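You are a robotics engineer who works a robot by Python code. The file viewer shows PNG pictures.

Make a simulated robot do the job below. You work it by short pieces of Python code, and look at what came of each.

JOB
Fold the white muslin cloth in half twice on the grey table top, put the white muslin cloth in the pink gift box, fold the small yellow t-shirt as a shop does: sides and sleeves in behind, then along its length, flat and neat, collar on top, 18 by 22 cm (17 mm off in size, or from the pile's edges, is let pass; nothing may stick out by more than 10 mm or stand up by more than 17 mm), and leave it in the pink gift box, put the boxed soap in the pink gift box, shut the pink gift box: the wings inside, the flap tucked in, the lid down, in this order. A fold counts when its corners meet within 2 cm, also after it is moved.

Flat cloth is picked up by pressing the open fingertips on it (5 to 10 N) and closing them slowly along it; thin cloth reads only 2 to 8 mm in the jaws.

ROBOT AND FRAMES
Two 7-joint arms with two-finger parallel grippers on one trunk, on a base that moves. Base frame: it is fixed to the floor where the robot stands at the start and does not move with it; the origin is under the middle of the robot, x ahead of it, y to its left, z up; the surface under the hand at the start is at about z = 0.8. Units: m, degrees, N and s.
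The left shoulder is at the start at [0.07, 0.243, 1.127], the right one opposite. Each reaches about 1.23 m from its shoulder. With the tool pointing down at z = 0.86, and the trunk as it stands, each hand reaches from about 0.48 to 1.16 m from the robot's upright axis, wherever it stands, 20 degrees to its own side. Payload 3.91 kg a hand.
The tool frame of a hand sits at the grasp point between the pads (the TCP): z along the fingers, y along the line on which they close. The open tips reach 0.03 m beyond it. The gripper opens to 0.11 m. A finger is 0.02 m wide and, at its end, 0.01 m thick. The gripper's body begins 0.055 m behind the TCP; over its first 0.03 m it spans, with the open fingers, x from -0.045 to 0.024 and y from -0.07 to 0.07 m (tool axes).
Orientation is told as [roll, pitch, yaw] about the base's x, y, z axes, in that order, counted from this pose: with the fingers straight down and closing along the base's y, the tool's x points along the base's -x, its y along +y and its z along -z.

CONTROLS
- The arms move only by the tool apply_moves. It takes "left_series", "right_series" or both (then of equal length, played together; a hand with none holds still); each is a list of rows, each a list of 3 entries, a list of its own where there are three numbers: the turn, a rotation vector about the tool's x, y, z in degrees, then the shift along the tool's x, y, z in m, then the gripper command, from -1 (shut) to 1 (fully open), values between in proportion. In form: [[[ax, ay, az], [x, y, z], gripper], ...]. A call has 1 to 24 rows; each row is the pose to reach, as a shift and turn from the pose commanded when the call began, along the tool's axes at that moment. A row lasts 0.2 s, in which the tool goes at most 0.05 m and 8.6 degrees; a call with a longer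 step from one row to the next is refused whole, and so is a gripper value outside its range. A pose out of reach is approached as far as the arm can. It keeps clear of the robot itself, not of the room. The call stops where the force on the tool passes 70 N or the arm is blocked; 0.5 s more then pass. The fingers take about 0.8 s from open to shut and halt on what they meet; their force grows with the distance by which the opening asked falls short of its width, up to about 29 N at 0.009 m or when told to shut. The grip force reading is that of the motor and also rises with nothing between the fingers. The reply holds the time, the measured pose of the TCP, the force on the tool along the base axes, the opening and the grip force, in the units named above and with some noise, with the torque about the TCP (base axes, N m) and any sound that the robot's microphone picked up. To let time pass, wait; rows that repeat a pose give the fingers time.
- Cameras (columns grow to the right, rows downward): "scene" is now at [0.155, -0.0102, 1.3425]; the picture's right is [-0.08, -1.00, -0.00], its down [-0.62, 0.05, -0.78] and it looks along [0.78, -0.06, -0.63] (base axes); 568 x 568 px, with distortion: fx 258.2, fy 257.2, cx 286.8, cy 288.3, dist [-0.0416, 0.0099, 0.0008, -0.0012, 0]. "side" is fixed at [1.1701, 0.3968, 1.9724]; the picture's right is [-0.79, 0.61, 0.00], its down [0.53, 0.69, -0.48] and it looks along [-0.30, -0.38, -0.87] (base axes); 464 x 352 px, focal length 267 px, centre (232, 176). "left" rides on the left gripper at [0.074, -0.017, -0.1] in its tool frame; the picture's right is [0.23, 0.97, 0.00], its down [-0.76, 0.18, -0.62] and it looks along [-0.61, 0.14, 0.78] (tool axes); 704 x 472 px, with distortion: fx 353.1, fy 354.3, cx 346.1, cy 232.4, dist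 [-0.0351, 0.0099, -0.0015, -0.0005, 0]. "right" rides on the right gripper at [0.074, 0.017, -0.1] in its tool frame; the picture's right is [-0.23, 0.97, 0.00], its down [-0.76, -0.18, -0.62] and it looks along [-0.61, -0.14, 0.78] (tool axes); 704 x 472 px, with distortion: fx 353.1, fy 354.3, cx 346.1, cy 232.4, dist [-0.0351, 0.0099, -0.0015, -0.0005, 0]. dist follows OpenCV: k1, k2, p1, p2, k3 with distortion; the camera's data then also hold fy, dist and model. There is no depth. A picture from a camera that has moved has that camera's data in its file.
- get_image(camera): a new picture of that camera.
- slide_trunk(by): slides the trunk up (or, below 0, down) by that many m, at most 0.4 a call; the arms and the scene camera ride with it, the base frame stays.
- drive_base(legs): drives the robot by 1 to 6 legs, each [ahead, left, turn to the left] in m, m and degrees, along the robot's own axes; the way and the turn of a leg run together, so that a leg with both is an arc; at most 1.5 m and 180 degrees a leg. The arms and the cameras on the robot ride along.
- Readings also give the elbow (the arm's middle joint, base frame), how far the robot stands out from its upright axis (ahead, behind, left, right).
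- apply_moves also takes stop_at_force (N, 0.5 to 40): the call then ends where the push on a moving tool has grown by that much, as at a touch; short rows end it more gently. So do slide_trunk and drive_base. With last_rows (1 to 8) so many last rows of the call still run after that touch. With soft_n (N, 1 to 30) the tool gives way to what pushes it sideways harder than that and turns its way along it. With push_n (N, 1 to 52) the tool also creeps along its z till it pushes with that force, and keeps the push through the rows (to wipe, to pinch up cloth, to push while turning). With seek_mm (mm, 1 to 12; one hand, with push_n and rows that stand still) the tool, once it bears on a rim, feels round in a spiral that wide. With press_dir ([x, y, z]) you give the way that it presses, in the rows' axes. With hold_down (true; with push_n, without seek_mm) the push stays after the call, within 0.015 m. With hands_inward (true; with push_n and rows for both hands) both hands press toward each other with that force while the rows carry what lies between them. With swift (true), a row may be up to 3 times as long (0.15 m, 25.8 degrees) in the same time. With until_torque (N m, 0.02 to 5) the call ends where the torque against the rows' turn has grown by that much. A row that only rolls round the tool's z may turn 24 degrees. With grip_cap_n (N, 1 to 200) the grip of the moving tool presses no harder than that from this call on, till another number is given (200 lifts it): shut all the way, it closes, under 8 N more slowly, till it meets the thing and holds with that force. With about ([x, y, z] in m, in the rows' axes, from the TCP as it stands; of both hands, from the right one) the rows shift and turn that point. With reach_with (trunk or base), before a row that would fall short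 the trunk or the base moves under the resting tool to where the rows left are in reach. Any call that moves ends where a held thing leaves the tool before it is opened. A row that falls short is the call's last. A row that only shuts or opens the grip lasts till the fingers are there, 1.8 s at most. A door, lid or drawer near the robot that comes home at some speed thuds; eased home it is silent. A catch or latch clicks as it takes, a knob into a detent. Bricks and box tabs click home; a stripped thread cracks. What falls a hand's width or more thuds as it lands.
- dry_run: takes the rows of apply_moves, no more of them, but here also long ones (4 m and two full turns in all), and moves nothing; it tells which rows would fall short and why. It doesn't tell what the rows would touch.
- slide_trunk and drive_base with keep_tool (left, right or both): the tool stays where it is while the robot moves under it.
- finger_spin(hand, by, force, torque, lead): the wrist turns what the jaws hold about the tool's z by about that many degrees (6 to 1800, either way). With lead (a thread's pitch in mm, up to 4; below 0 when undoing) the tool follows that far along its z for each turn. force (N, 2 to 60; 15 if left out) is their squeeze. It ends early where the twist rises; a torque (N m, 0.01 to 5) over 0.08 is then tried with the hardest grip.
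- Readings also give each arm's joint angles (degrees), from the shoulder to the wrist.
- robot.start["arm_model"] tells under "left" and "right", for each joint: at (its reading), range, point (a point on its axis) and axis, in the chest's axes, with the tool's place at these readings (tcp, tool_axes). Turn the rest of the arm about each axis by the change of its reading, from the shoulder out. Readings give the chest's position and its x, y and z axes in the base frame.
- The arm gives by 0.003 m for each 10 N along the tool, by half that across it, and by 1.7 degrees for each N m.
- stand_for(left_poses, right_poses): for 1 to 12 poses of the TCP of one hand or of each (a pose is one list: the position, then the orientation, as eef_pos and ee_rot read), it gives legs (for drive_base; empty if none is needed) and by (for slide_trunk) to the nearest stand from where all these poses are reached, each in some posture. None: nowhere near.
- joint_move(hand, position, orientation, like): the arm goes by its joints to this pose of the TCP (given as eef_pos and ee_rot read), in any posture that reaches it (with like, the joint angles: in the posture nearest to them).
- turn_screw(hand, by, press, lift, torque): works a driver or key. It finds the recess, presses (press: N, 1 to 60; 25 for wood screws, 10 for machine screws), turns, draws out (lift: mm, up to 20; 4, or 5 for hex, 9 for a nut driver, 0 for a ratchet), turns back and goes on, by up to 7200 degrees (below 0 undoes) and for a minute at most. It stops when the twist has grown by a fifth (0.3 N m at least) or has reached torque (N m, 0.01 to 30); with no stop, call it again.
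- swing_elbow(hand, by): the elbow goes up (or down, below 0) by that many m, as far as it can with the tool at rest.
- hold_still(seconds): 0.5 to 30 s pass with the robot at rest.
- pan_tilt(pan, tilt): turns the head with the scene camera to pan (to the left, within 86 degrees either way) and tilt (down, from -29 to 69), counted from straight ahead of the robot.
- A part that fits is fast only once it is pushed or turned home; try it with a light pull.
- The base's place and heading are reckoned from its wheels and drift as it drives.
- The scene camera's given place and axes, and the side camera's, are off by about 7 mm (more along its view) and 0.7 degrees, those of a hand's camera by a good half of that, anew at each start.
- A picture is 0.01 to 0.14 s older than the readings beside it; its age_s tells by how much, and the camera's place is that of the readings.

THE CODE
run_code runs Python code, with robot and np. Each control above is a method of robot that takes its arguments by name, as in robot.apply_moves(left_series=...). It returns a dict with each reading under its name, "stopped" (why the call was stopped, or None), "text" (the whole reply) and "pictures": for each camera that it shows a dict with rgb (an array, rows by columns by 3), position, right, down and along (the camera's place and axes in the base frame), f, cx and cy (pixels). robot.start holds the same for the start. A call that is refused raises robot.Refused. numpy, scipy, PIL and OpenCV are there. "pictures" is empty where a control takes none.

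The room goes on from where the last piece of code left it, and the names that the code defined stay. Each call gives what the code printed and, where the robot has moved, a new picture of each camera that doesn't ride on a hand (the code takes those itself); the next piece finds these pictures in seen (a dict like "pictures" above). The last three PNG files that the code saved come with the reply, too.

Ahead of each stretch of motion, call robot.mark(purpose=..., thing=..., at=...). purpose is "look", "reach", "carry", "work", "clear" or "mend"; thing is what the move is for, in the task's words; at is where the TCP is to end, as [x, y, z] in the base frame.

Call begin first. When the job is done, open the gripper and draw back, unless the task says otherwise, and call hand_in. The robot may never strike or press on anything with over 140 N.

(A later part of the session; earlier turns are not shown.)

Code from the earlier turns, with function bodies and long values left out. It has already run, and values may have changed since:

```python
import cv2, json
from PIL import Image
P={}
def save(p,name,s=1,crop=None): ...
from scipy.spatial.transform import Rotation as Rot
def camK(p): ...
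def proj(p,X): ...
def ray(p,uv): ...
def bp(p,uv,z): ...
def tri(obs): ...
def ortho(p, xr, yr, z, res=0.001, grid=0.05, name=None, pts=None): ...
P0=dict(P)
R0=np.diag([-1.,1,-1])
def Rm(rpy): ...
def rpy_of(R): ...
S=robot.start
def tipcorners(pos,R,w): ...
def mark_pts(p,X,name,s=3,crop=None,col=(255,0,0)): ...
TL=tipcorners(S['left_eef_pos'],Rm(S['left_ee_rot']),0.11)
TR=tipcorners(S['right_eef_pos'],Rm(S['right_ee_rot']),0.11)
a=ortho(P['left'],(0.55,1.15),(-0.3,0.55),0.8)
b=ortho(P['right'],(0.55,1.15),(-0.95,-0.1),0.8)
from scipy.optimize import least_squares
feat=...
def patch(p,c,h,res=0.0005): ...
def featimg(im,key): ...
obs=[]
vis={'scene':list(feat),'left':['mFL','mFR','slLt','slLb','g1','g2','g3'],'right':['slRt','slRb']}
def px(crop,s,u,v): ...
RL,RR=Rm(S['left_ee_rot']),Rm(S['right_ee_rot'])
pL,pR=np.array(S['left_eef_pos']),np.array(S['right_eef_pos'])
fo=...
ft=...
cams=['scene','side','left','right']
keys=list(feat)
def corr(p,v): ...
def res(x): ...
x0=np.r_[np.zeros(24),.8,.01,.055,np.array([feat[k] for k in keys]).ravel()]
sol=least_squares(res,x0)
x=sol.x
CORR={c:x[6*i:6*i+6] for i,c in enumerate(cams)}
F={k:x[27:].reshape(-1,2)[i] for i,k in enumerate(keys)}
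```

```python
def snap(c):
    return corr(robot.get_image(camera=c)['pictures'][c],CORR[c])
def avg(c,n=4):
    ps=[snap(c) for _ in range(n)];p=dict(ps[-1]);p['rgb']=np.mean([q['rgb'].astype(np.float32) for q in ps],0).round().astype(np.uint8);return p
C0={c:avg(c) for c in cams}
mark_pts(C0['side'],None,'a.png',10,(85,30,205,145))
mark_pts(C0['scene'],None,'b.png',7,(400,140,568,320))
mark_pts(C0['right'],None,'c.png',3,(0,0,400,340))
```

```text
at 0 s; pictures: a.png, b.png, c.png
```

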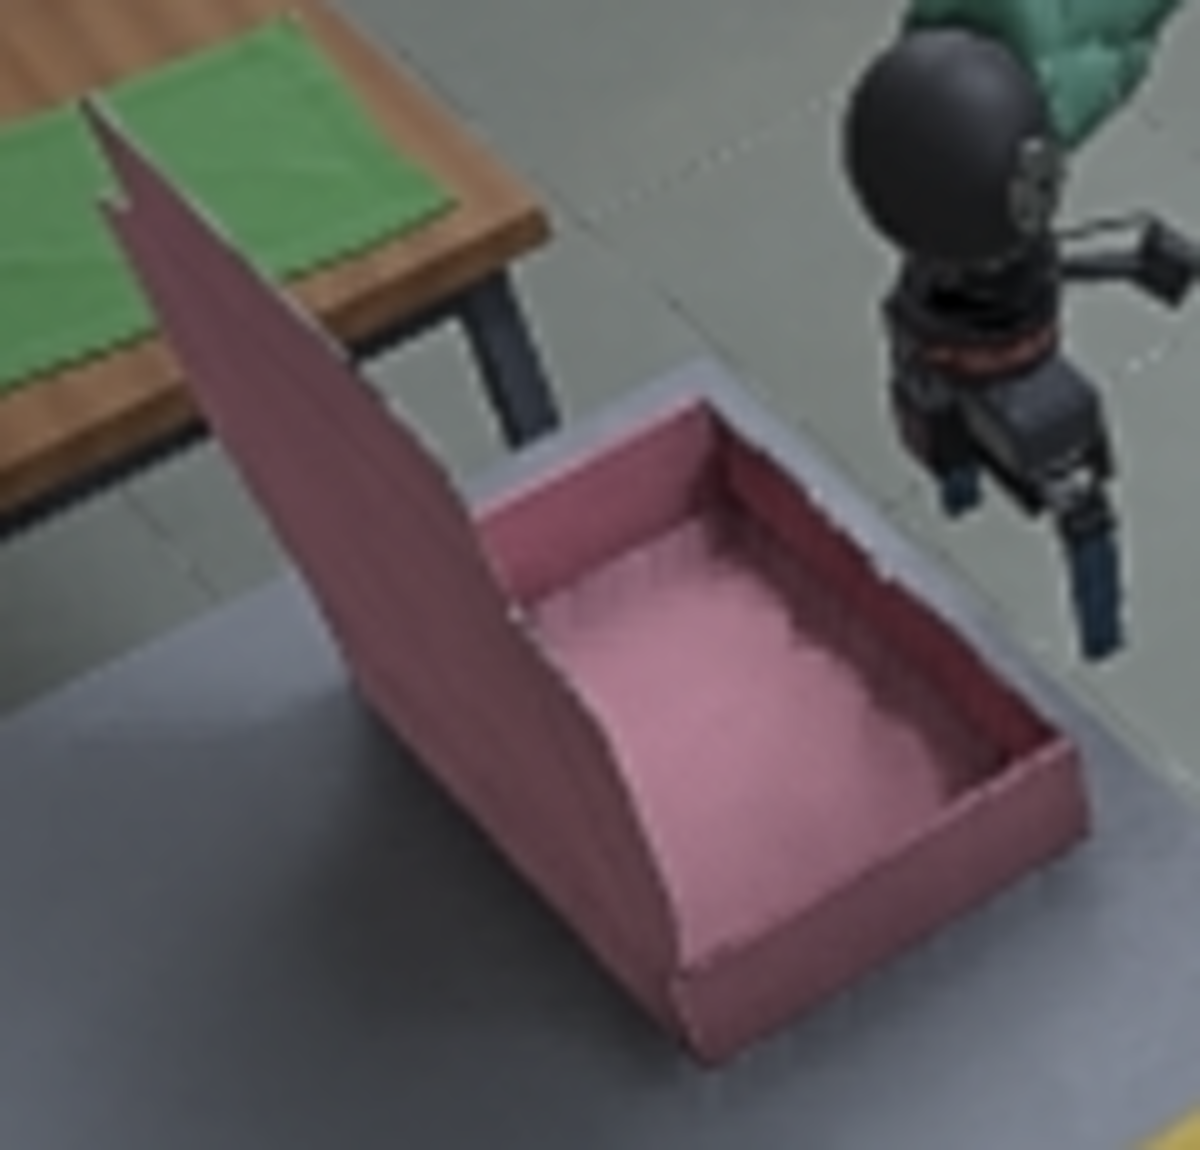

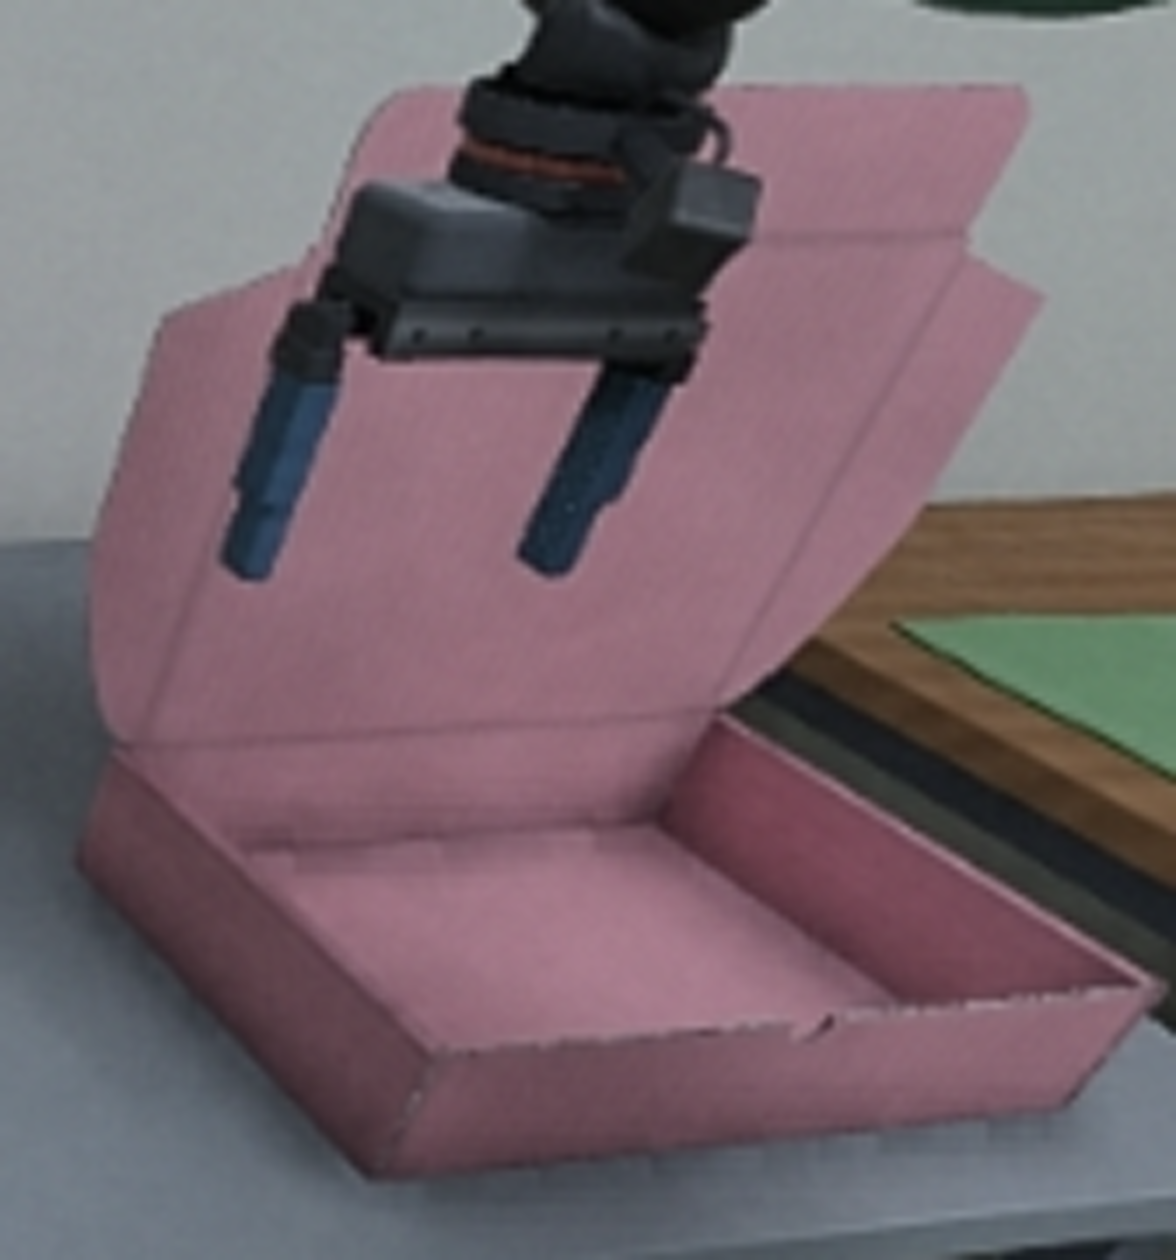

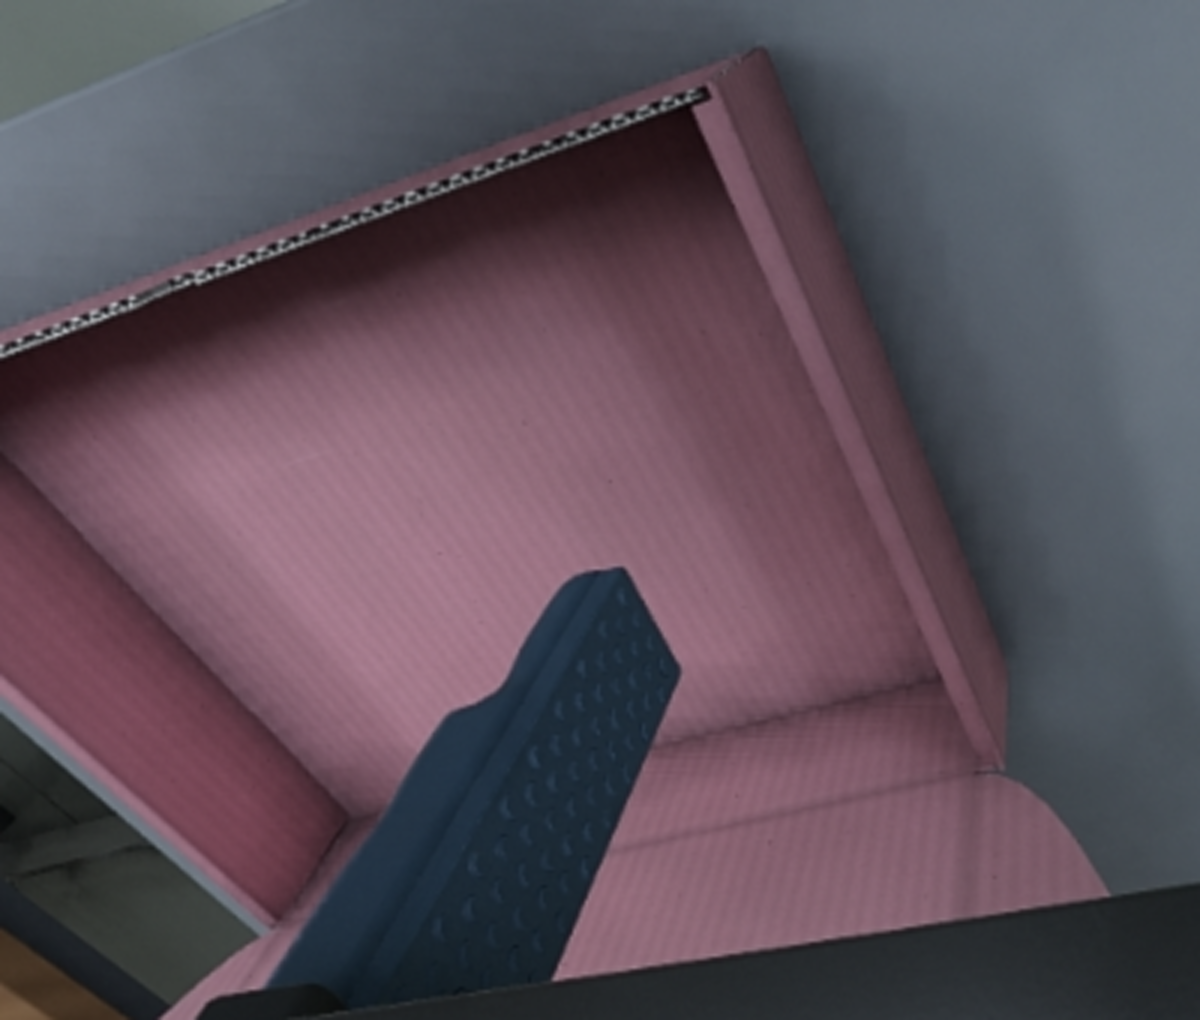

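```python
sd=lambda u,v:(C0['side'],px((85,30),10,u,v)); sc=lambda u,v:(C0['scene'],px((400,140),7,u,v)); rc=lambda u,v:(C0['right'],px((0,0),3,u,v))
for n,o in {'botFL':[sd(1090,833),sc(370,1180),rc(765,48)],'topFL':[sd(1075,738),sc(425,1055),rc(718,80)],'botBL':[sd(710,1068),sc(76,860),rc(1008,680)],
 'topBL':[sd(682,985),sc(112,748),rc(1003,762)],'topFRin':[sd(706,402),sc(1145,988)],'topBRin':[sc(718,712),rc(278,922)],'botBRin':[sc(660,822),rc(347,820)],
 'hingeL':[sc(145,745),rc(968,772)],'wingRtip':[sc(1047,296),sd(100,203)],'flapR':[sc(1025,88),sd(84,98)],'lidR':[sc(968,236),sd(130,203)],'wingLtip':[sc(162,318),sd(515,612)]}.items():
    X,e=tri(o);print(n,X.round(4),e)
print(bp(C0['scene'],sc(1068,1105)[1],0.801))
for u in [(692,105),(718,97),(935,650)]: print(bp(C0['right'],rc(*u)[1],0.865))
# soap
a=mark_pts(C0['side'],None,None,16,(250,278,290,318));b=mark_pts(C0['scene'],None,None,16,(135,245,175,285))
Image.fromarray(np.hstack([a,b])).save('a.png')
```

```text
botFL [ 0.6972 -0.577   0.7982] [0.0008, 0.0007, 0.0013]
topFL [ 0.6969 -0.574   0.8729] [0.0025, 0.0034, 0.0019]
botBL [ 0.96   -0.5588  0.8047] [0.0031, 0.0027, 0.0054]
topBL [ 0.956  -0.5572  0.8745] [0.0016, 0.0016, 0.0023]
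topFRin [ 0.7213 -0.9454  0.8687] [0.0009, 0.0009]
topBRin [ 0.9795 -0.933   0.8727] [0.0001, 0.0001]
botBRin [ 0.9836 -0.9406  0.7966] [0.0, 0.0]
hingeL [ 0.9576 -0.5749  0.8756] [0.0002, 0.0002]
wingRtip [ 0.9832 -0.9857  1.0983] [0.004, 0.004]
flapR [ 0.9794 -0.9075  1.1938] [0.0021, 0.0021]
lidR [ 0.9798 -0.9221  1.1298] [0.001, 0.001]
wingLtip [ 0.9673 -0.5348  1.1166] [0.0268, 0.0268]
[ 0.71758872 -0.95146314  0.801     ]
[ 0.69999576 -0.5869112   0.865     ]
[ 0.69983367 -0.5788187   0.865     ]
[ 0.90052261 -0.57350547  0.865     ]
at 0 s; pictures: a.png
```

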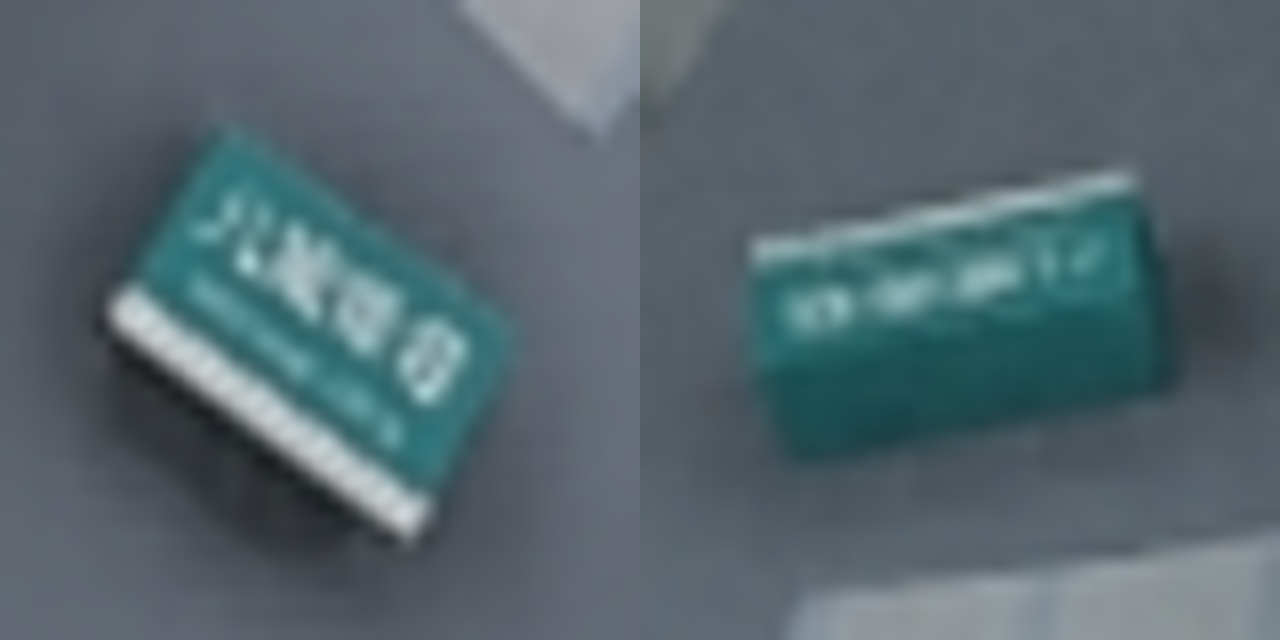

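```python
from scipy.spatial.transform import Slerp
from scipy.interpolate import PchipInterpolator
ZT=0.801
A=lambda *a:np.array(a,float)
LAST=dict(S)
CMD={h:[np.array(S[h+'_eef_pos']),Rm(S[h+'_ee_rot']),0.11] for h in ('left','right')}
def meas(h): return np.array(LAST[h+'_eef_pos']),Rm(LAST[h+'_ee_rot'])
def sync(hs=('left','right')):
    for h in hs: CMD[h][0],CMD[h][1]=meas(h)
def ori(yaw=0,lean=0,leandir=0):
    """yaw about z, then body leaning by lean deg toward the azimuth leandir"""
    a=np.radians(leandir); ax=A(-np.sin(a),np.cos(a),0)
    return Rot.from_rotvec(ax*np.radians(lean)).as_matrix()@Rm([0,0,yaw])
def tp(tip,R,w): return (np.array(tip,float)-R[:,2]*0.03,R,w)
def tipof(p): return p[0]+p[1][:,2]*0.03
def torows(h,poses,base=None):
    p0,Rr=(base or CMD[h])[:2];rows=[]
    for p,R,w in poses:
        rows.append([[float(v) for v in Rot.from_matrix(Rr.T@R).as_rotvec(degrees=True)],[float(v) for v in Rr.T@(p-p0)],float(np.clip(-1+2*w/0.11,-1,1))])
    return rows
def dense(way,n=60):
    """smooth curve through waypoints (tip positions), n samples per leg"""
    t=np.arange(len(way));tt=np.linspace(0,len(way)-1,n*(len(way)-1)+1)
    tips=PchipInterpolator(t,np.array([tipof(q) for q in way]))(tt) if len(way)>2 else np.array([tipof(way[0])*(1-s)+tipof(way[1])*s for s in tt])
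    Rs=Slerp(t,Rot.from_matrix(np.array([q[1] for q in way])))(tt).as_matrix()
    ws=np.interp(tt,t,[q[2] for q in way])
    return [tp(a,R,w) for a,R,w in zip(tips,Rs,ws)]
def plan(ways,v=0.045,wv=8.0,gv=0.03,ease=True,start=None):
    D={h:dense([tuple((start or CMD)[h])]+list(w)) for h,w in ways.items()}
    n=len(next(iter(D.values())));c=np.zeros(n)
    for h,d in D.items():
        for i in range(1,n):
            c[i]=max(c[i],np.linalg.norm(d[i][0]-d[i-1][0])/v,np.degrees(Rot.from_matrix(d[i-1][1].T@d[i][1]).magnitude())/wv,abs(d[i][2]-d[i-1][2])/gv,1e-6)
    s=np.cumsum(c);T=s[-1]
    if ease and T>2.5:
        m=int(np.ceil(T+1.0));st=np.ones(m);st[0]=.6;st[-1]=.4;ss=np.cumsum(st)/st.sum()*T
    else:
        m=max(1,int(np.ceil(T)));ss=np.arange(1,m+1)/m*T
    out={}
    for h,d in D.items():
        o=[]
        for q in ss:
            f=np.interp(q,s,np.arange(n));i=min(int(f),n-2);a=f-i
            R=d[i][1]@Rot.from_rotvec(Rot.from_matrix(d[i][1].T@d[i+1][1]).as_rotvec()*a).as_matrix()
            o.append((d[i][0]*(1-a)+d[i+1][0]*a,R,d[i][2]*(1-a)+d[i+1][2]*a))
        out[h]=o
    return out
def show(r=None):
    r=r or LAST
    print('t',r.get('clock'),'stopped',r.get('stopped'))
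    for h in ('left','right'):
        p,R=meas(h)
        print(h,'tip',(p+R[:,2]*.03).round(4),'rot',LAST[h+'_ee_rot'],'err',((p-CMD[h][0])*1000).round(1),'F',LAST[h+'_contact_force'],'w',LAST[h+'_grip_width'],'gf',LAST[h+'_gripper_force'],'q',LAST[h+'_joint angles'])
    ex=[l for l in r['text'].split('\n') if not any(l.startswith(k) for k in ('left_','right_','clock','trunk','robot x','stands','chest','head'))]
    if ex: print(' | '.join(ex))
def play(ser,quiet=False,**kw):
    n=len(next(iter(ser.values())));k=int(np.ceil(n/24));m=int(np.ceil(n/k))
    for i in range(0,n,m):
        r=robot.apply_moves(**{h+'_series':torows(h,s[i:i+m]) for h,s in ser.items()},**kw)
        LAST.update(r)
        for h,s in ser.items(): CMD[h]=list(s[i:i+m][-1])
        if r['stopped']:
            sync(list(ser));break
    if not quiet: show(r)
    return r
def go(left=None,right=None,v=0.045,wv=8.0,gv=0.03,ease=True,**kw):
    return play(plan({h:w for h,w in (('left',left),('right',right)) if w is not None},v,wv,gv,ease),**kw)
def dry(left=None,right=None,shift=(0,0,0)):
    kw={h+'_series':torows(h,[(p-A(*shift),R,w) for p,R,w in s]) for h,s in (('left',left),('right',right)) if s is not None}
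    r=robot.dry_run(**kw);return r['text']
def foldway(a,b,yaw,w,l0,l1,h,z1=0.008):
    a,b=A(*a),A(*b);d=b-a;az=np.degrees(np.arctan2(d[1],d[0]));out=[]
    for s,hh in [(0,0),(.25,.55*h),(.5,h),(.75,.55*h),(1,z1)]:
        out.append(tp([*(a+d*s),ZT+0.005+hh],ori(yaw,-l0+(l0+l1)*s,az),w))
    return out
for sh in [(0,0,0),(0,0.2,0)]:
  print('=== shift',sh)
  print('far->near',dry(foldway((.905,.405),(.62,.38),5,0.03,30,55,.12),foldway((.93,.16),(.645,.135),5,0.03,30,55,.12),sh))
  for yr in (95,-85):
    print('L->R',yr,dry(foldway((.89,.42),(.915,.145),95,0.03,30,45,.12),foldway((.635,.395),(.665,.12),yr,0.03,30,45,.12),sh))
    print('R->L',yr,dry(foldway((.915,.145),(.89,.42),95,0.03,30,50,.12),foldway((.665,.12),(.635,.395),yr,0.03,30,50,.12),sh))
```

```text
=== shift (0, 0, 0)
far->near left hand would fall short: row 5 (row 5: joint 5 at its end (1 is at the shoulder); short by 0.014 m and 3.0 degrees; another posture of the arm reaches the last pose; with reach_with the robot looks for a place from which the rows are in reach)
right hand would fall short: row 1, 2, 3, 4, 5 (row 1: joint 1, 2 at its end (1 is at the shoulder); short by 0.409 m and 17.0 degrees; another posture of the arm reaches the last pose; with reach_with the robot looks for a place from which the rows are in reach)
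L->R 95 right hand would fall short: row 1, 2, 3, 4, 5 (row 1: joint 1, 2 at its end (1 is at the shoulder); short by 0.551 m and 57.0 degrees; another posture of the arm reaches the last pose; with reach_with the robot looks for a place from which the rows are in reach)
R->L 95 right hand would fall short: row 1, 2, 3, 4, 5 (row 1: joint 1, 2 at its end (1 is at the shoulder); short by 0.142 m and 21.0 degrees; no clear posture reaches the last pose from here; it does with the base 0.141 m ahead and 0.141 to the left; it does with the tool turned by [30.0, 3.0, 1.0] degrees about the base axes; with reach_with the robot looks for a place from which the rows are in reach)
L->R -85 right hand would fall short: row 1, 2, 3, 4, 5 (row 1: joint 1, 2 at its end (1 is at the shoulder); short by 0.532 m and 50.0 degrees; another posture of the arm reaches the last pose; with reach_with the robot looks for a place from which the rows are in reach)
R->L -85 right hand would fall short: row 1, 2, 3, 4, 5 (row 1: joint 1, 2 at its end (1 is at the shoulder); short by 0.157 m and 21.0 degrees; no clear posture reaches the last pose from here; it does with the base 0.141 m ahead and 0.141 to the left; it does with the tool turned by [30.0, 3.0, 1.0] degrees about the base axes; with reach_with the robot looks for a place from which the rows are in reach)
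=== shift (0, 0.2, 0)
far->near right hand would fall short: row 1, 2, 3, 4, 5 (row 1: joint 1, 2 at its end (1 is at the shoulder); short by 0.263 m and 14.0 degrees; another posture of the arm reaches the last pose; with reach_with the robot looks for a place from which the rows are in reach)
L->R 95 right hand would fall short: row 1, 2, 3, 4 (row 1: joint 1, 2 at its end (1 is at the shoulder); short by 0.368 m and 47.0 degrees; another posture of the arm reaches the last pose; with reach_with the robot looks for a place from which the rows are in reach)
R->L 95 right hand would fall short: row 2, 3, 4, 5 (row 2: joint 1, 2 at its end (1 is at the shoulder); short by 0.038 m and 9.0 degrees; another posture of the arm reaches the last pose; with reach_with the robot looks for a place from which the rows are in reach)
L->R -85 right hand would fall short: row 1, 2, 3, 4 (row 1: joint 1, 2 at its end (1 is at the shoulder); short by 0.349 m and 40.0 degrees; another posture of the arm reaches the last pose; with reach_with the robot looks for a place from which the rows are in reach)
R->L -85 right hand would fall short: row 2, 3, 4, 5 (row 2: joint 1, 2 at its end (1 is at the shoulder); short by 0.038 m and 8.0 degrees; another posture of the arm reaches the last pose; with reach_with the robot looks for a place from which the rows are in reach)
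at 0 s; pictures: scene, side
```

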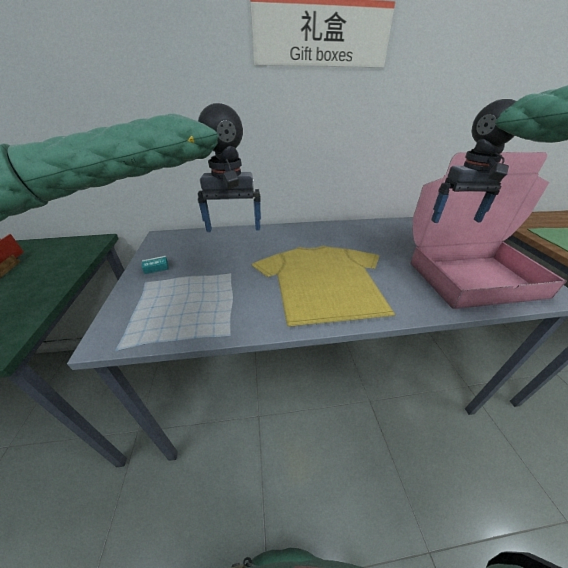

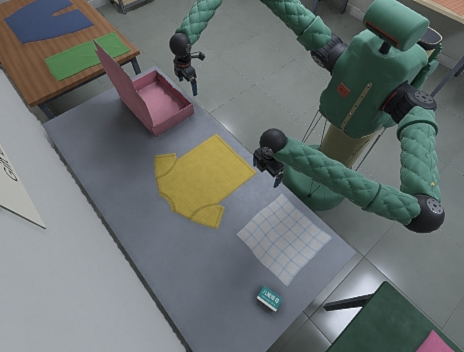

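```python
AM=S['arm_model']
def rod(a,t):
    K=np.array([[0,-a[2],a[1]],[a[2],0,-a[0]],[-a[1],a[0],0]]);return np.eye(3)+np.sin(t)*K+(1-np.cos(t))*K@K
KM={h:dict(at=A(*AM[h]['at']),rng=np.array(AM[h]['range']),pt=np.array(AM[h]['point']),ax=np.array(AM[h]['axis'])/np.linalg.norm(AM[h]['axis'],axis=1,keepdims=True),tcp=A(*AM[h]['tcp']),R=Rot.from_matrix(np.array(AM[h]['tool_axes']).T).as_matrix()) for h in AM}
def chest(): return np.array(LAST['chest position']),np.array(LAST['chest axes']).T
def stand(x,y,hd=0,dz=0): 
    Rz=Rot.from_euler('z',hd,degrees=True).as_matrix();return A(x,y,0)+Rz@A(0.0106,-0.0024,1.126+dz),Rz@np.array(S['chest axes']).T
def fk(h,q,ch):
    m=KM[h];R=ch[1].copy();t=ch[0].copy();ps=[];ax=[]
    for i in range(7):
        ps.append(R@m['pt'][i]+t);ax.append(R@m['ax'][i])
        Ri=rod(m['ax'][i],np.radians(q[i]-m['at'][i]));t=t+R@(m['pt'][i]-Ri@m['pt'][i]);R=R@Ri
    return R@m['tcp']+t,R@m['R'],np.array(ps),np.array(ax)
def margin(h,q): r=KM[h]['rng'];return np.minimum(q-r[:,0],r[:,1]-q)
def ik(h,p,R,q0,ch,it=60,null=1.0):
    q=np.array(q0,float);r=KM[h]['rng'];mid=r.mean(1);hw=(r[:,1]-r[:,0])/2
    for k in range(it):
        pp,RR_,ps,ax=fk(h,q,ch)
        e=np.r_[p-pp,0.3*Rot.from_matrix(R@RR_.T).as_rotvec()]
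        J=np.vstack([np.cross(ax,pp-ps).T,0.3*ax.T])
        Ji=J.T@np.linalg.inv(J@J.T+1e-4*np.eye(6))
        dq=Ji@e
        if k<it-12:
            u=(q-mid)/hw;g=-u**5*0.15*null
            dq=dq+(np.eye(7)-Ji@J)@g
        dq=np.degrees(dq);mx=np.abs(dq).max()
        if mx>15:dq*=15/mx
        q=np.clip(q+dq,r[:,0],r[:,1])
    return q,np.linalg.norm(e)
def track(h,poses,q0,ch,it=30):
    q=np.array(q0,float);out=[]
    for P_ in poses:
        q,e=ik(h,P_[0],P_[1],q,ch,it);out.append((q.copy(),e,margin(h,q).min(),fk(h,q,ch)[2][3]))
    return out
def summ(tr,full=False):
    s='maxerr %.3f minmargin %.0f'%(max(t[1] for t in tr),min(t[2] for t in tr))
    if full:
        for t in tr: s+='\n   %s e%.3f m%.0f elb %s'%(t[0].round(0),t[1],t[2],t[3].round(2))
    return s
ch0=chest()
for h in KM: print(h,fk(h,S[h+'_joint angles'],ch0)[0],fk(h,np.zeros(7),ch0)[0],rpy_of(fk(h,np.zeros(7),ch0)[1]))
rng=np.random.default_rng(0)
def postures(h,P_,ch,n=30):
    r=KM[h]['rng'];out=[]
    for i in range(n):
        q,e=ik(h,P_[0],P_[1],rng.uniform(r[:,0],r[:,1]),ch,100)
        if e<0.002 and not any(np.abs(q-o).max()<25 for o in out): out.append(q)
    return out
ch=stand(0,0.2)
for h,P_ in (('left',tp([.77,.4,.81],ori(0),0)),('right',tp([.77,.12,.81],ori(0),0))):
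    for q in postures(h,P_,ch): print(h,q.round(0),margin(h,q).min().round(0),fk(h,q,ch)[2][3].round(2))
```

```text
left [0.74814125 0.07972834 1.09971633] [ 0.06989544  0.24238308 -0.1033219 ] [0.00229706 0.01172787 0.01360096]
right [ 0.73195451 -0.49654593  1.11511927] [ 0.06997092 -0.24261425 -0.1034669 ] [-0.00906838  0.0083035   0.00876083]
left [  87.   45.  -96.  103.  -94.   82. -122.] 33.0 [0.48 0.8  1.1 ]
left [ -64.  147.   43.  103.  -73.   55. -125.] 0.0 [0.5  0.72 1.3 ]
left [-65. 146.  43. 103. 107. -56.  55.] 1.0 [0.5  0.72 1.3 ]
left [ 83.  45. -91. 103.  84. -85.  58.] 30.0 [0.47 0.8  1.08]
right [ 87.  34. -96. 100.  86. -82.  66.] 33.0 [ 0.54 -0.32  1.1 ]
right [  88.   34.  -98.  100.  -93.   82. -114.] 33.0 [ 0.54 -0.32  1.1 ]
at 0 s; pictures: none, as the robot has not moved
```

```python
QA={'left':A(87,40,-96,100,-90,82,-120),'right':A(87,40,-96,100,-90,82,-120)}
QB={'left':A(87,40,-96,100,88,-82,60),'right':A(87,40,-96,100,88,-82,60)}
def test(h,way,ch,full=False):
    out=[]
    for nm,Q in (('A',QA),('B',QB)):
        p0=tp(tipof(way[0])+A(0,0,.05),ori(0),0.03)
        q,e=ik(h,p0[0],p0[1],Q[h],ch,60)
        d=dense([p0]+way,4)[4:]
        pre=track(h,dense([p0,way[0]],5),q,ch,20)
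        tr=track(h,d,pre[-1][0],ch,20)
        out.append(nm+': '+summ(tr,full)+' minj6 %.0f'%min(abs(t[0][5]) for t in tr))
    return ' ; '.join(out)
for dz in (0,0.2):
    ch=stand(0,0.25,0,dz);print('== dz',dz)
    print('far->near L',test('left',foldway((.905,.405),(.62,.38),5,0.03,30,55,.12),ch))
    print('far->near R',test('right',foldway((.93,.16),(.645,.135),5,0.03,30,55,.12),ch))
    for y in (95,-85):
        print('L->R left',y,test('left',foldway((.89,.42),(.915,.145),y,0.03,30,50,.12),ch))
        print('L->R right',y,test('right',foldway((.635,.395),(.665,.12),y,0.03,30,50,.12),ch))
        print('R->L left',y,test('left',foldway((.915,.145),(.89,.42),y,0.03,30,50,.12),ch))
        print('R->L right',y,test('right',foldway((.665,.12),(.635,.395),y,0.03,30,50,.12),ch))
```

```text
== dz 0
far->near L A: maxerr 0.006 minmargin 0 minj6 79 ; B: maxerr 0.000 minmargin 5 minj6 82
far->near R A: maxerr 0.025 minmargin 0 minj6 74 ; B: maxerr 0.000 minmargin 7 minj6 78
L->R left 95 A: maxerr 0.000 minmargin 2 minj6 64 ; B: maxerr 0.000 minmargin 1 minj6 68
L->R right 95 A: maxerr 0.297 minmargin 0 minj6 73 ; B: maxerr 0.000 minmargin 19 minj6 56
R->L left 95 A: maxerr 0.000 minmargin 15 minj6 58 ; B: maxerr 0.000 minmargin 11 minj6 62
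R->L right 95 A: maxerr 0.243 minmargin 0 minj6 69 ; B: maxerr 0.000 minmargin 9 minj6 64
L->R left -85 A: maxerr 0.292 minmargin 0 minj6 75 ; B: maxerr 0.000 minmargin 1 minj6 70
L->R right -85 A: maxerr 0.000 minmargin 21 minj6 53 ; B: maxerr 0.024 minmargin 0 minj6 52
R->L left -85 A: maxerr 0.338 minmargin 0 minj6 76 ; B: maxerr 0.000 minmargin 12 minj6 65
R->L right -85 A: maxerr 0.000 minmargin 10 minj6 62 ; B: maxerr 0.009 minmargin 0 minj6 63
== dz 0.2
far->near L A: maxerr 0.047 minmargin 0 minj6 73 ; B: maxerr 0.000 minmargin 16 minj6 78
far->near R A: maxerr 0.116 minmargin 0 minj6 68 ; B: maxerr 0.000 minmargin 13 minj6 72
L->R left 95 A: maxerr 0.100 minmargin 0 minj6 58 ; B: maxerr 0.099 minmargin 0 minj6 64
L->R right 95 A: maxerr 0.385 minmargin 0 minj6 46 ; B: maxerr 0.000 minmargin 19 minj6 52
R->L left 95 A: maxerr 0.000 minmargin 10 minj6 55 ; B: maxerr 0.000 minmargin 11 minj6 65
R->L right 95 A: maxerr 0.285 minmargin 0 minj6 47 ; B: maxerr 0.000 minmargin 7 minj6 55
L->R left -85 A: maxerr 0.344 minmargin 0 minj6 62 ; B: maxerr 0.099 minmargin 0 minj6 62
L->R right -85 A: maxerr 0.000 minmargin 21 minj6 48 ; B: maxerr 0.000 minmargin 0 minj6 60
R->L left -85 A: maxerr 0.420 minmargin 0 minj6 63 ; B: maxerr 0.000 minmargin 11 minj6 61
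R->L right -85 A: maxerr 0.000 minmargin 9 minj6 56 ; B: maxerr 0.014 minmargin 0 minj6 61
at 0 s; pictures: none, as the robot has not moved
```

```python
robot.mark(purpose='reach',thing='white muslin cloth',at=[0.905,0.125,0.93])
r=robot.drive_base(legs=[[0.0,0.27,0]]);LAST.update(r);sync();show(r);print(r['robot x, y, heading'],r['chest position'])
ch=chest()
gl=tp([0.915,0.125,0.90],ori(95,20,-85),0.11);gr=tp([0.663,0.105,0.90],ori(95,20,-85),0.11)
QG={}
for h,g in (('left',gl),('right',gr)):
    q,e=ik(h,g[0],g[1],QB[h],ch,100);QG[h]=q;q0=A(*LAST[h+'_joint angles']);print(h,q.round(0),e)
    for s in np.linspace(0,1,9):
        p,R,ps,_=fk(h,q0+(q-q0)*s,ch);print('  ',(p+R[:,2]*.03).round(2),ps[5].round(2),ps[3].round(2))
C={c:avg(c) for c in ('scene','side')}
a=ortho(C['scene'],(0.55,1.15),(-0.1,0.55),ZT,pts=F.values());b=ortho(C['side'],(0.55,1.15),(-0.1,0.55),ZT,pts=F.values())
Image.fromarray(np.hstack([a,b])).save('a.png')
```

```text
t 2.6 stopped None
left tip [0.7581 0.3477 1.0626] rot [0.2, 0.1, 0.1] err [0. 0. 0.] F [-0.1, -0.6, 0.6] w 0.11 gf 0.2 q [100.4, 34.9, -85.9, 101.7, -79.9, 98.0, -112.3]
right tip [ 0.7431 -0.228   1.0765] rot [0.2, 0.1, 0.1] err [0. 0. 0.] F [0.2, -0.6, 0.0] w 0.11 gf 0.0 q [-30.7, 126.4, 27.0, 99.4, 119.4, -76.7, 24.2]
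[-0.0008, 0.2661, 0.2] [0.0105, 0.267, 1.126]
left [  95.   -5. -103.   51.   92. -100.  149.] 4.227128928312741e-16
   [0.75 0.35 1.07] [0.75 0.35 1.29] [0.53 0.79 1.21]
   [0.74 0.2  1.08] [0.78 0.31 1.27] [0.55 0.75 1.21]
   [0.78 0.09 1.14] [0.82 0.28 1.24] [0.57 0.71 1.21]
   [0.87 0.02 1.19] [0.85 0.24 1.22] [0.58 0.66 1.2 ]
   [0.98 0.01 1.19] [0.87 0.2  1.19] [0.6  0.62 1.19]
   [1.07 0.04 1.13] [0.89 0.16 1.17] [0.6  0.57 1.19]
   [1.09 0.08 1.03] [0.91 0.12 1.15] [0.61 0.53 1.18]
   [1.02 0.12 0.94] [0.92 0.09 1.12] [0.61 0.48 1.17]
   [0.91 0.13 0.9 ] [0.92 0.05 1.11] [0.6  0.43 1.16]
right [ 81.  55. -81. 118.  97. -77. -33.] 2.0207596506948211e-16
   [ 0.73 -0.23  1.08] [ 0.73 -0.23  1.3 ] [ 0.27 -0.4   1.4 ]
   [ 0.67 -0.33  1.07] [ 0.66 -0.34  1.29] [ 0.18 -0.45  1.36]
   [ 0.62 -0.38  1.03] [ 0.61 -0.4   1.25] [ 0.12 -0.49  1.3 ]
   [ 0.6  -0.37  0.97] [ 0.58 -0.42  1.18] [ 0.09 -0.51  1.21]
   [ 0.61 -0.31  0.91] [ 0.59 -0.39  1.11] [ 0.11 -0.51  1.13]
   [ 0.63 -0.22  0.87] [ 0.62 -0.32  1.07] [ 0.16 -0.5   1.07]
   [ 0.66 -0.11  0.87] [ 0.65 -0.21  1.06] [ 0.23 -0.48  1.03]
   [0.67 0.01 0.88] [ 0.67 -0.09  1.08] [ 0.32 -0.44  1.03]
   [0.66 0.11 0.9 ] [0.67 0.03 1.11] [ 0.41 -0.4   1.08]
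at 3 s; pictures: scene, side, a.png
```

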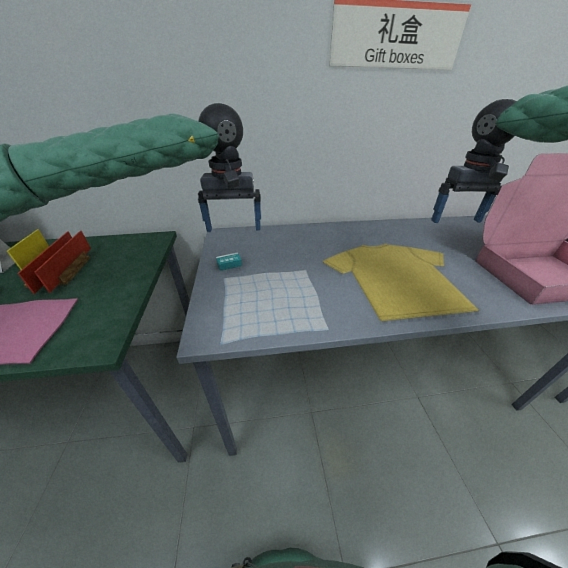

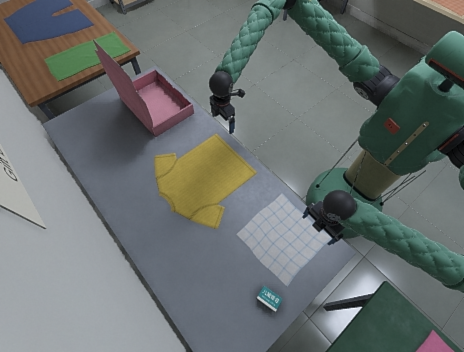

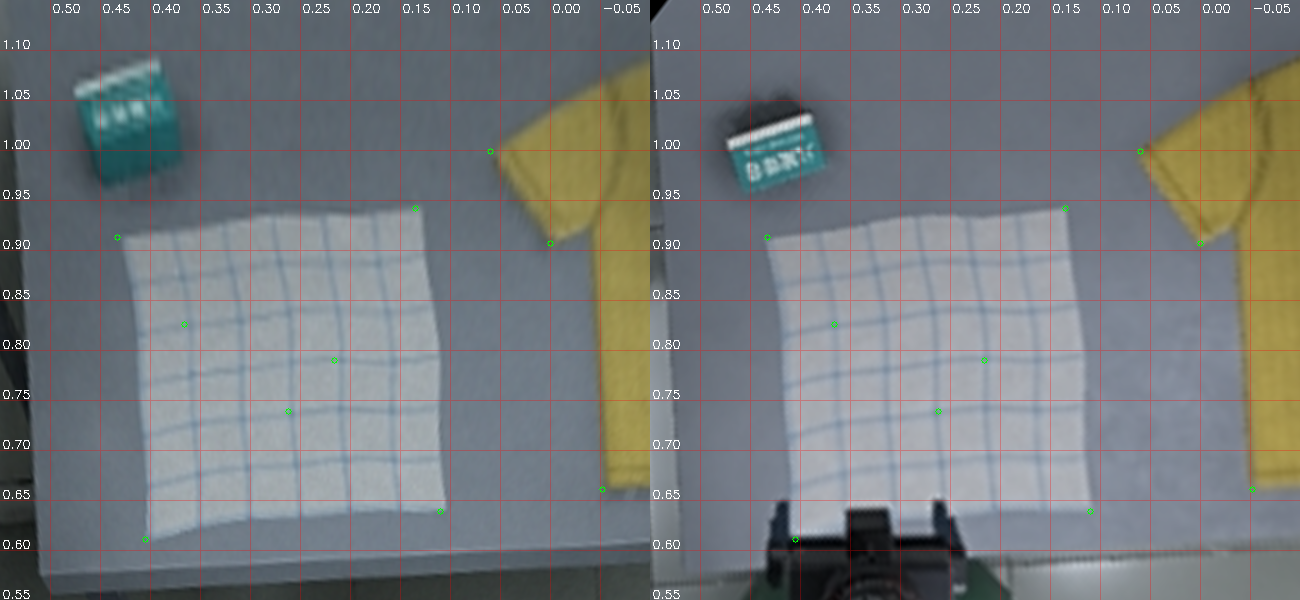

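```python
def jm(h,g,like):
    try:
        r=robot.joint_move(hand=h,position=[float(v) for v in g[0]],orientation=[float(v) for v in rpy_of(g[1])],like=[float(v) for v in like])
    except robot.Refused as e:
        print('refused',h,e);return None
    LAST.update(r);CMD[h]=[g[0],g[1],CMD[h][2]]
    if r['stopped']: sync([h])
    show(r);return r
gl=tp([0.915,0.125,0.89],ori(95,20,-85),0.11);gr=tp([0.663,0.105,0.89],ori(95,20,-85),0.11)
robot.mark(purpose='reach',thing='white muslin cloth',at=list(map(float,gl[0])))
jm('left',gl,QG['left'])
robot.mark(purpose='reach',thing='white muslin cloth',at=list(map(float,gr[0])))
jm('right',gr,QG['right'])
C={c:avg(c) for c in ('left','right')}
Image.fromarray(np.hstack([C['left']['rgb'],C['right']['rgb']])).save('a.png')
```

```text
t 10.5 stopped None
left tip [0.9145 0.1248 0.8897] rot [0.1, -20.2, 95.1] err [-0.4 -0.3 -0.3] F [0.7, 0.0, -0.1] w 0.11 gf 0.1 q [93.1, -2.6, -98.7, 55.0, 87.9, -101.8, 151.6]
right tip [ 0.7428 -0.2283  1.0766] rot [0.2, 0.1, 0.0] err [-0.3 -0.3  0.1] F [0.3, -0.2, 0.1] w 0.11 gf 0.1 q [-30.4, 126.6, 27.1, 99.7, 119.4, -76.8, 24.5]
t 18.9 stopped None
left tip [0.9147 0.125  0.8896] rot [0.1, -20.2, 95.1] err [-0.2 -0.1 -0.4] F [0.0, 0.6, 0.5] w 0.11 gf 0.1 q [93.2, -2.7, -98.7, 55.0, 87.9, -101.9, 151.6]
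right tip [0.663  0.1051 0.8903] rot [0.0, -20.1, 95.0] err [0.  0.  0.3] F [0.1, -0.4, 0.7] w 0.11 gf 0.0 q [78.6, 55.2, -78.7, 119.7, 95.2, -77.7, -32.0]
at 19 s; pictures: scene, side, a.png
```

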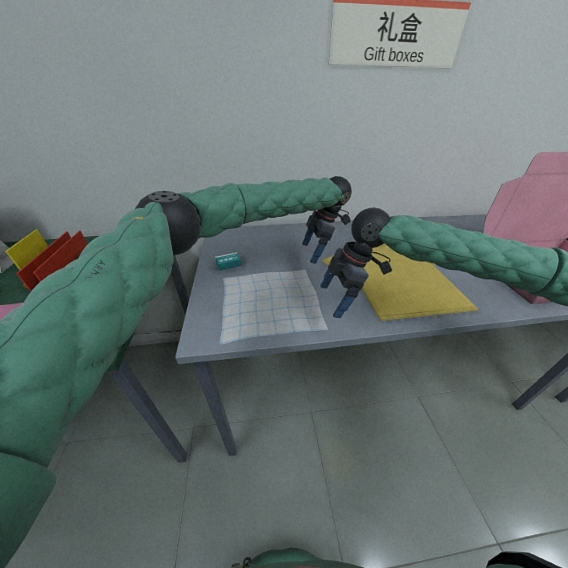

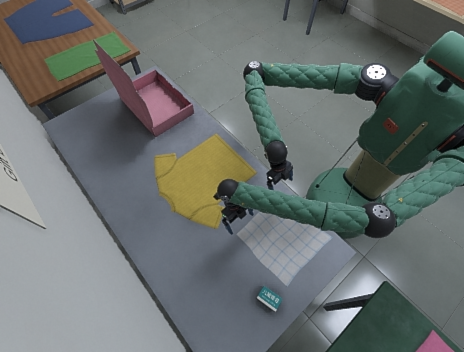

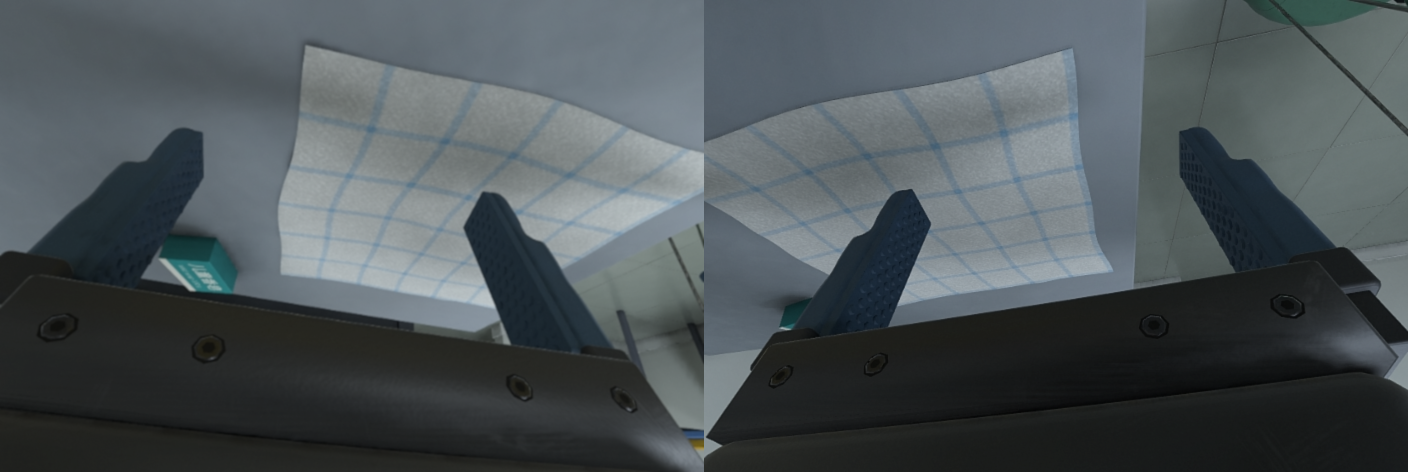

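```python
C['scene']=avg('scene')
ims=[ortho(C[c],(0.57,1.0),(0.05,0.48),ZT+0.001,res=0.0008) for c in ('left','right','scene')]
Image.fromarray(np.hstack(ims)).save('a.png')
print(bp(C['left'],[(305.5,44.5),(281,274)],ZT+.001)); print(bp(C['right'],[(1073-704,47.5),(1112-704,270.5)],ZT+.001))
mark_pts(C['left'],None,'b.png',3,(250,20,704,220))
```

```text
[[0.94473557 0.12849165 0.802     ]
 [0.91418108 0.42404886 0.802     ]]
[[0.64008356 0.10307222 0.802     ]
 [0.61181313 0.39793416 0.802     ]]
at 19 s; pictures: a.png, b.png
```

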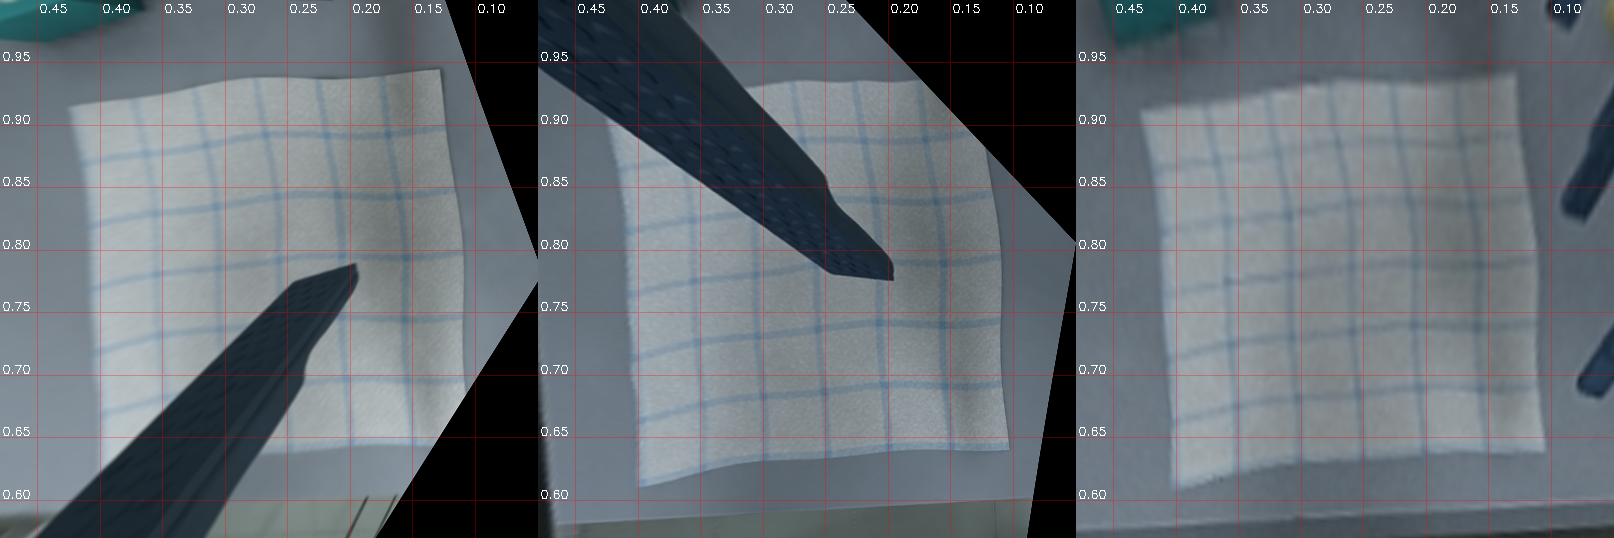

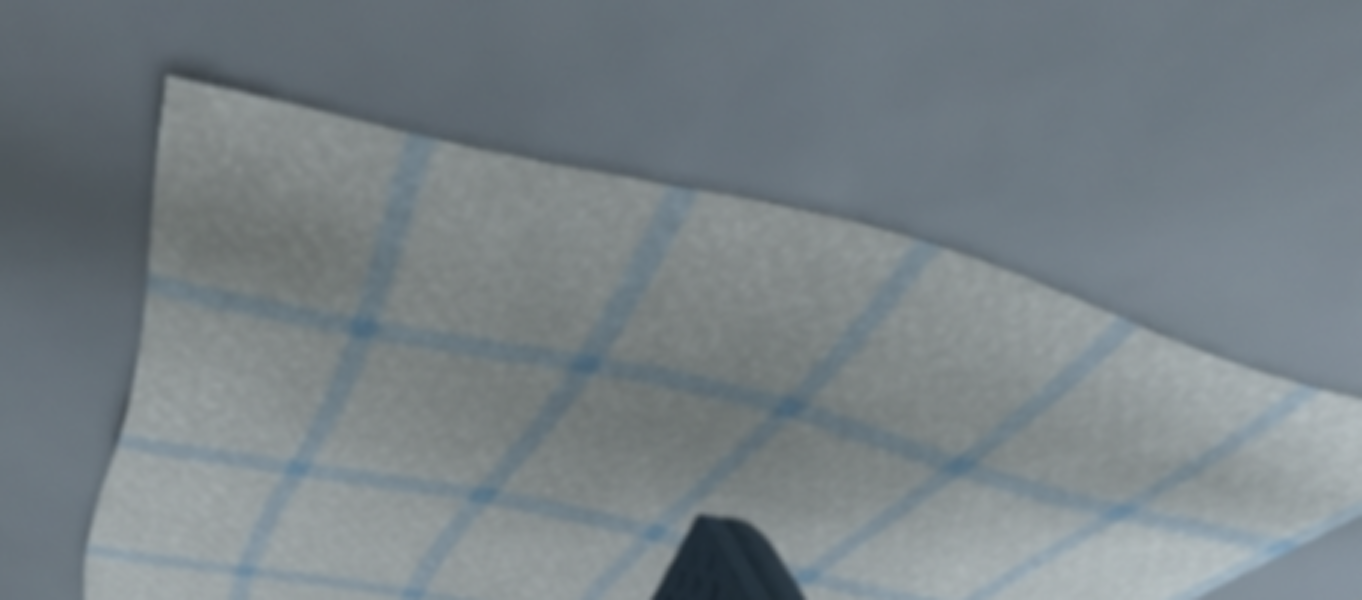

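```python
Rp=ori(95,20,-85);W0=0.034
tl=A(0.917,0.1415,ZT+0.0034);tr_=A(0.665,0.1225,ZT+0.0034)
robot.mark(purpose='reach',thing='white muslin cloth',at=list(map(float,tp(tl,Rp,0)[0])))
go(left=[tp(tl+A(0,-.003,.03),Rp,0.05),tp(tl+A(0,0,.006),Rp,W0)],right=[tp(tr_+A(0,-.003,.03),Rp,0.05),tp(tr_+A(0,0,.006),Rp,W0)],v=0.03)
def hold(hs,n): return {h:[tuple(CMD[h])]*n for h in hs}
pd=[float(v) for v in Rp.T@A(0,0,-1)]
r=play(hold(('left','right'),5),push_n=7,press_dir=pd)
def hands(name='a.png',n=2):
    global C
    for c in ('left','right'): C[c]=avg(c,n)
    Image.fromarray(np.hstack([C['left']['rgb'],C['right']['rgb']])).save(name)
hands()
```

```text
t 20.2 stopped None
left tip [0.9164 0.1418 0.8109] rot [0.1, -20.2, 95.1] err [-0.5  0.2  0.5] F [0.0, -0.1, 0.8] w 0.0344 gf 0.0 q [88.7, -1.6, -100.8, 55.2, 85.3, -97.7, 151.8]
right tip [0.6645 0.1233 0.8105] rot [0.3, -20.4, 94.9] err [-0.4  0.6  0. ] F [0.0, -0.5, 0.8] w 0.0338 gf 0.1 q [73.0, 53.0, -81.3, 118.1, 89.0, -73.0, -32.3]
left joints allow a turn about the tool's z of: [320.0, -20.0] | right joints allow a turn about the tool's z of: [200.0, -130.0]
t 21.3 stopped None
left tip [0.9167 0.1418 0.8047] rot [0.0, -20.1, 95.2] err [-0.3  0.2 -5.7] F [-0.7, 0.3, 6.1] w 0.0344 gf 0.1 q [88.2, -1.9, -100.8, 54.5, 84.9, -97.4, 151.6]
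right tip [0.6648 0.1231 0.8049] rot [0.0, -20.3, 95.0] err [-0.2  0.4 -5.6] F [-0.6, 0.1, 7.5] w 0.0338 gf 0.2 q [72.5, 53.0, -81.5, 117.8, 88.4, -72.6, -32.6]
left joints allow a turn about the tool's z of: [320.0, -20.0] | right joints allow a turn about the tool's z of: [200.0, -130.0]
at 21 s; pictures: scene, side, a.png
```

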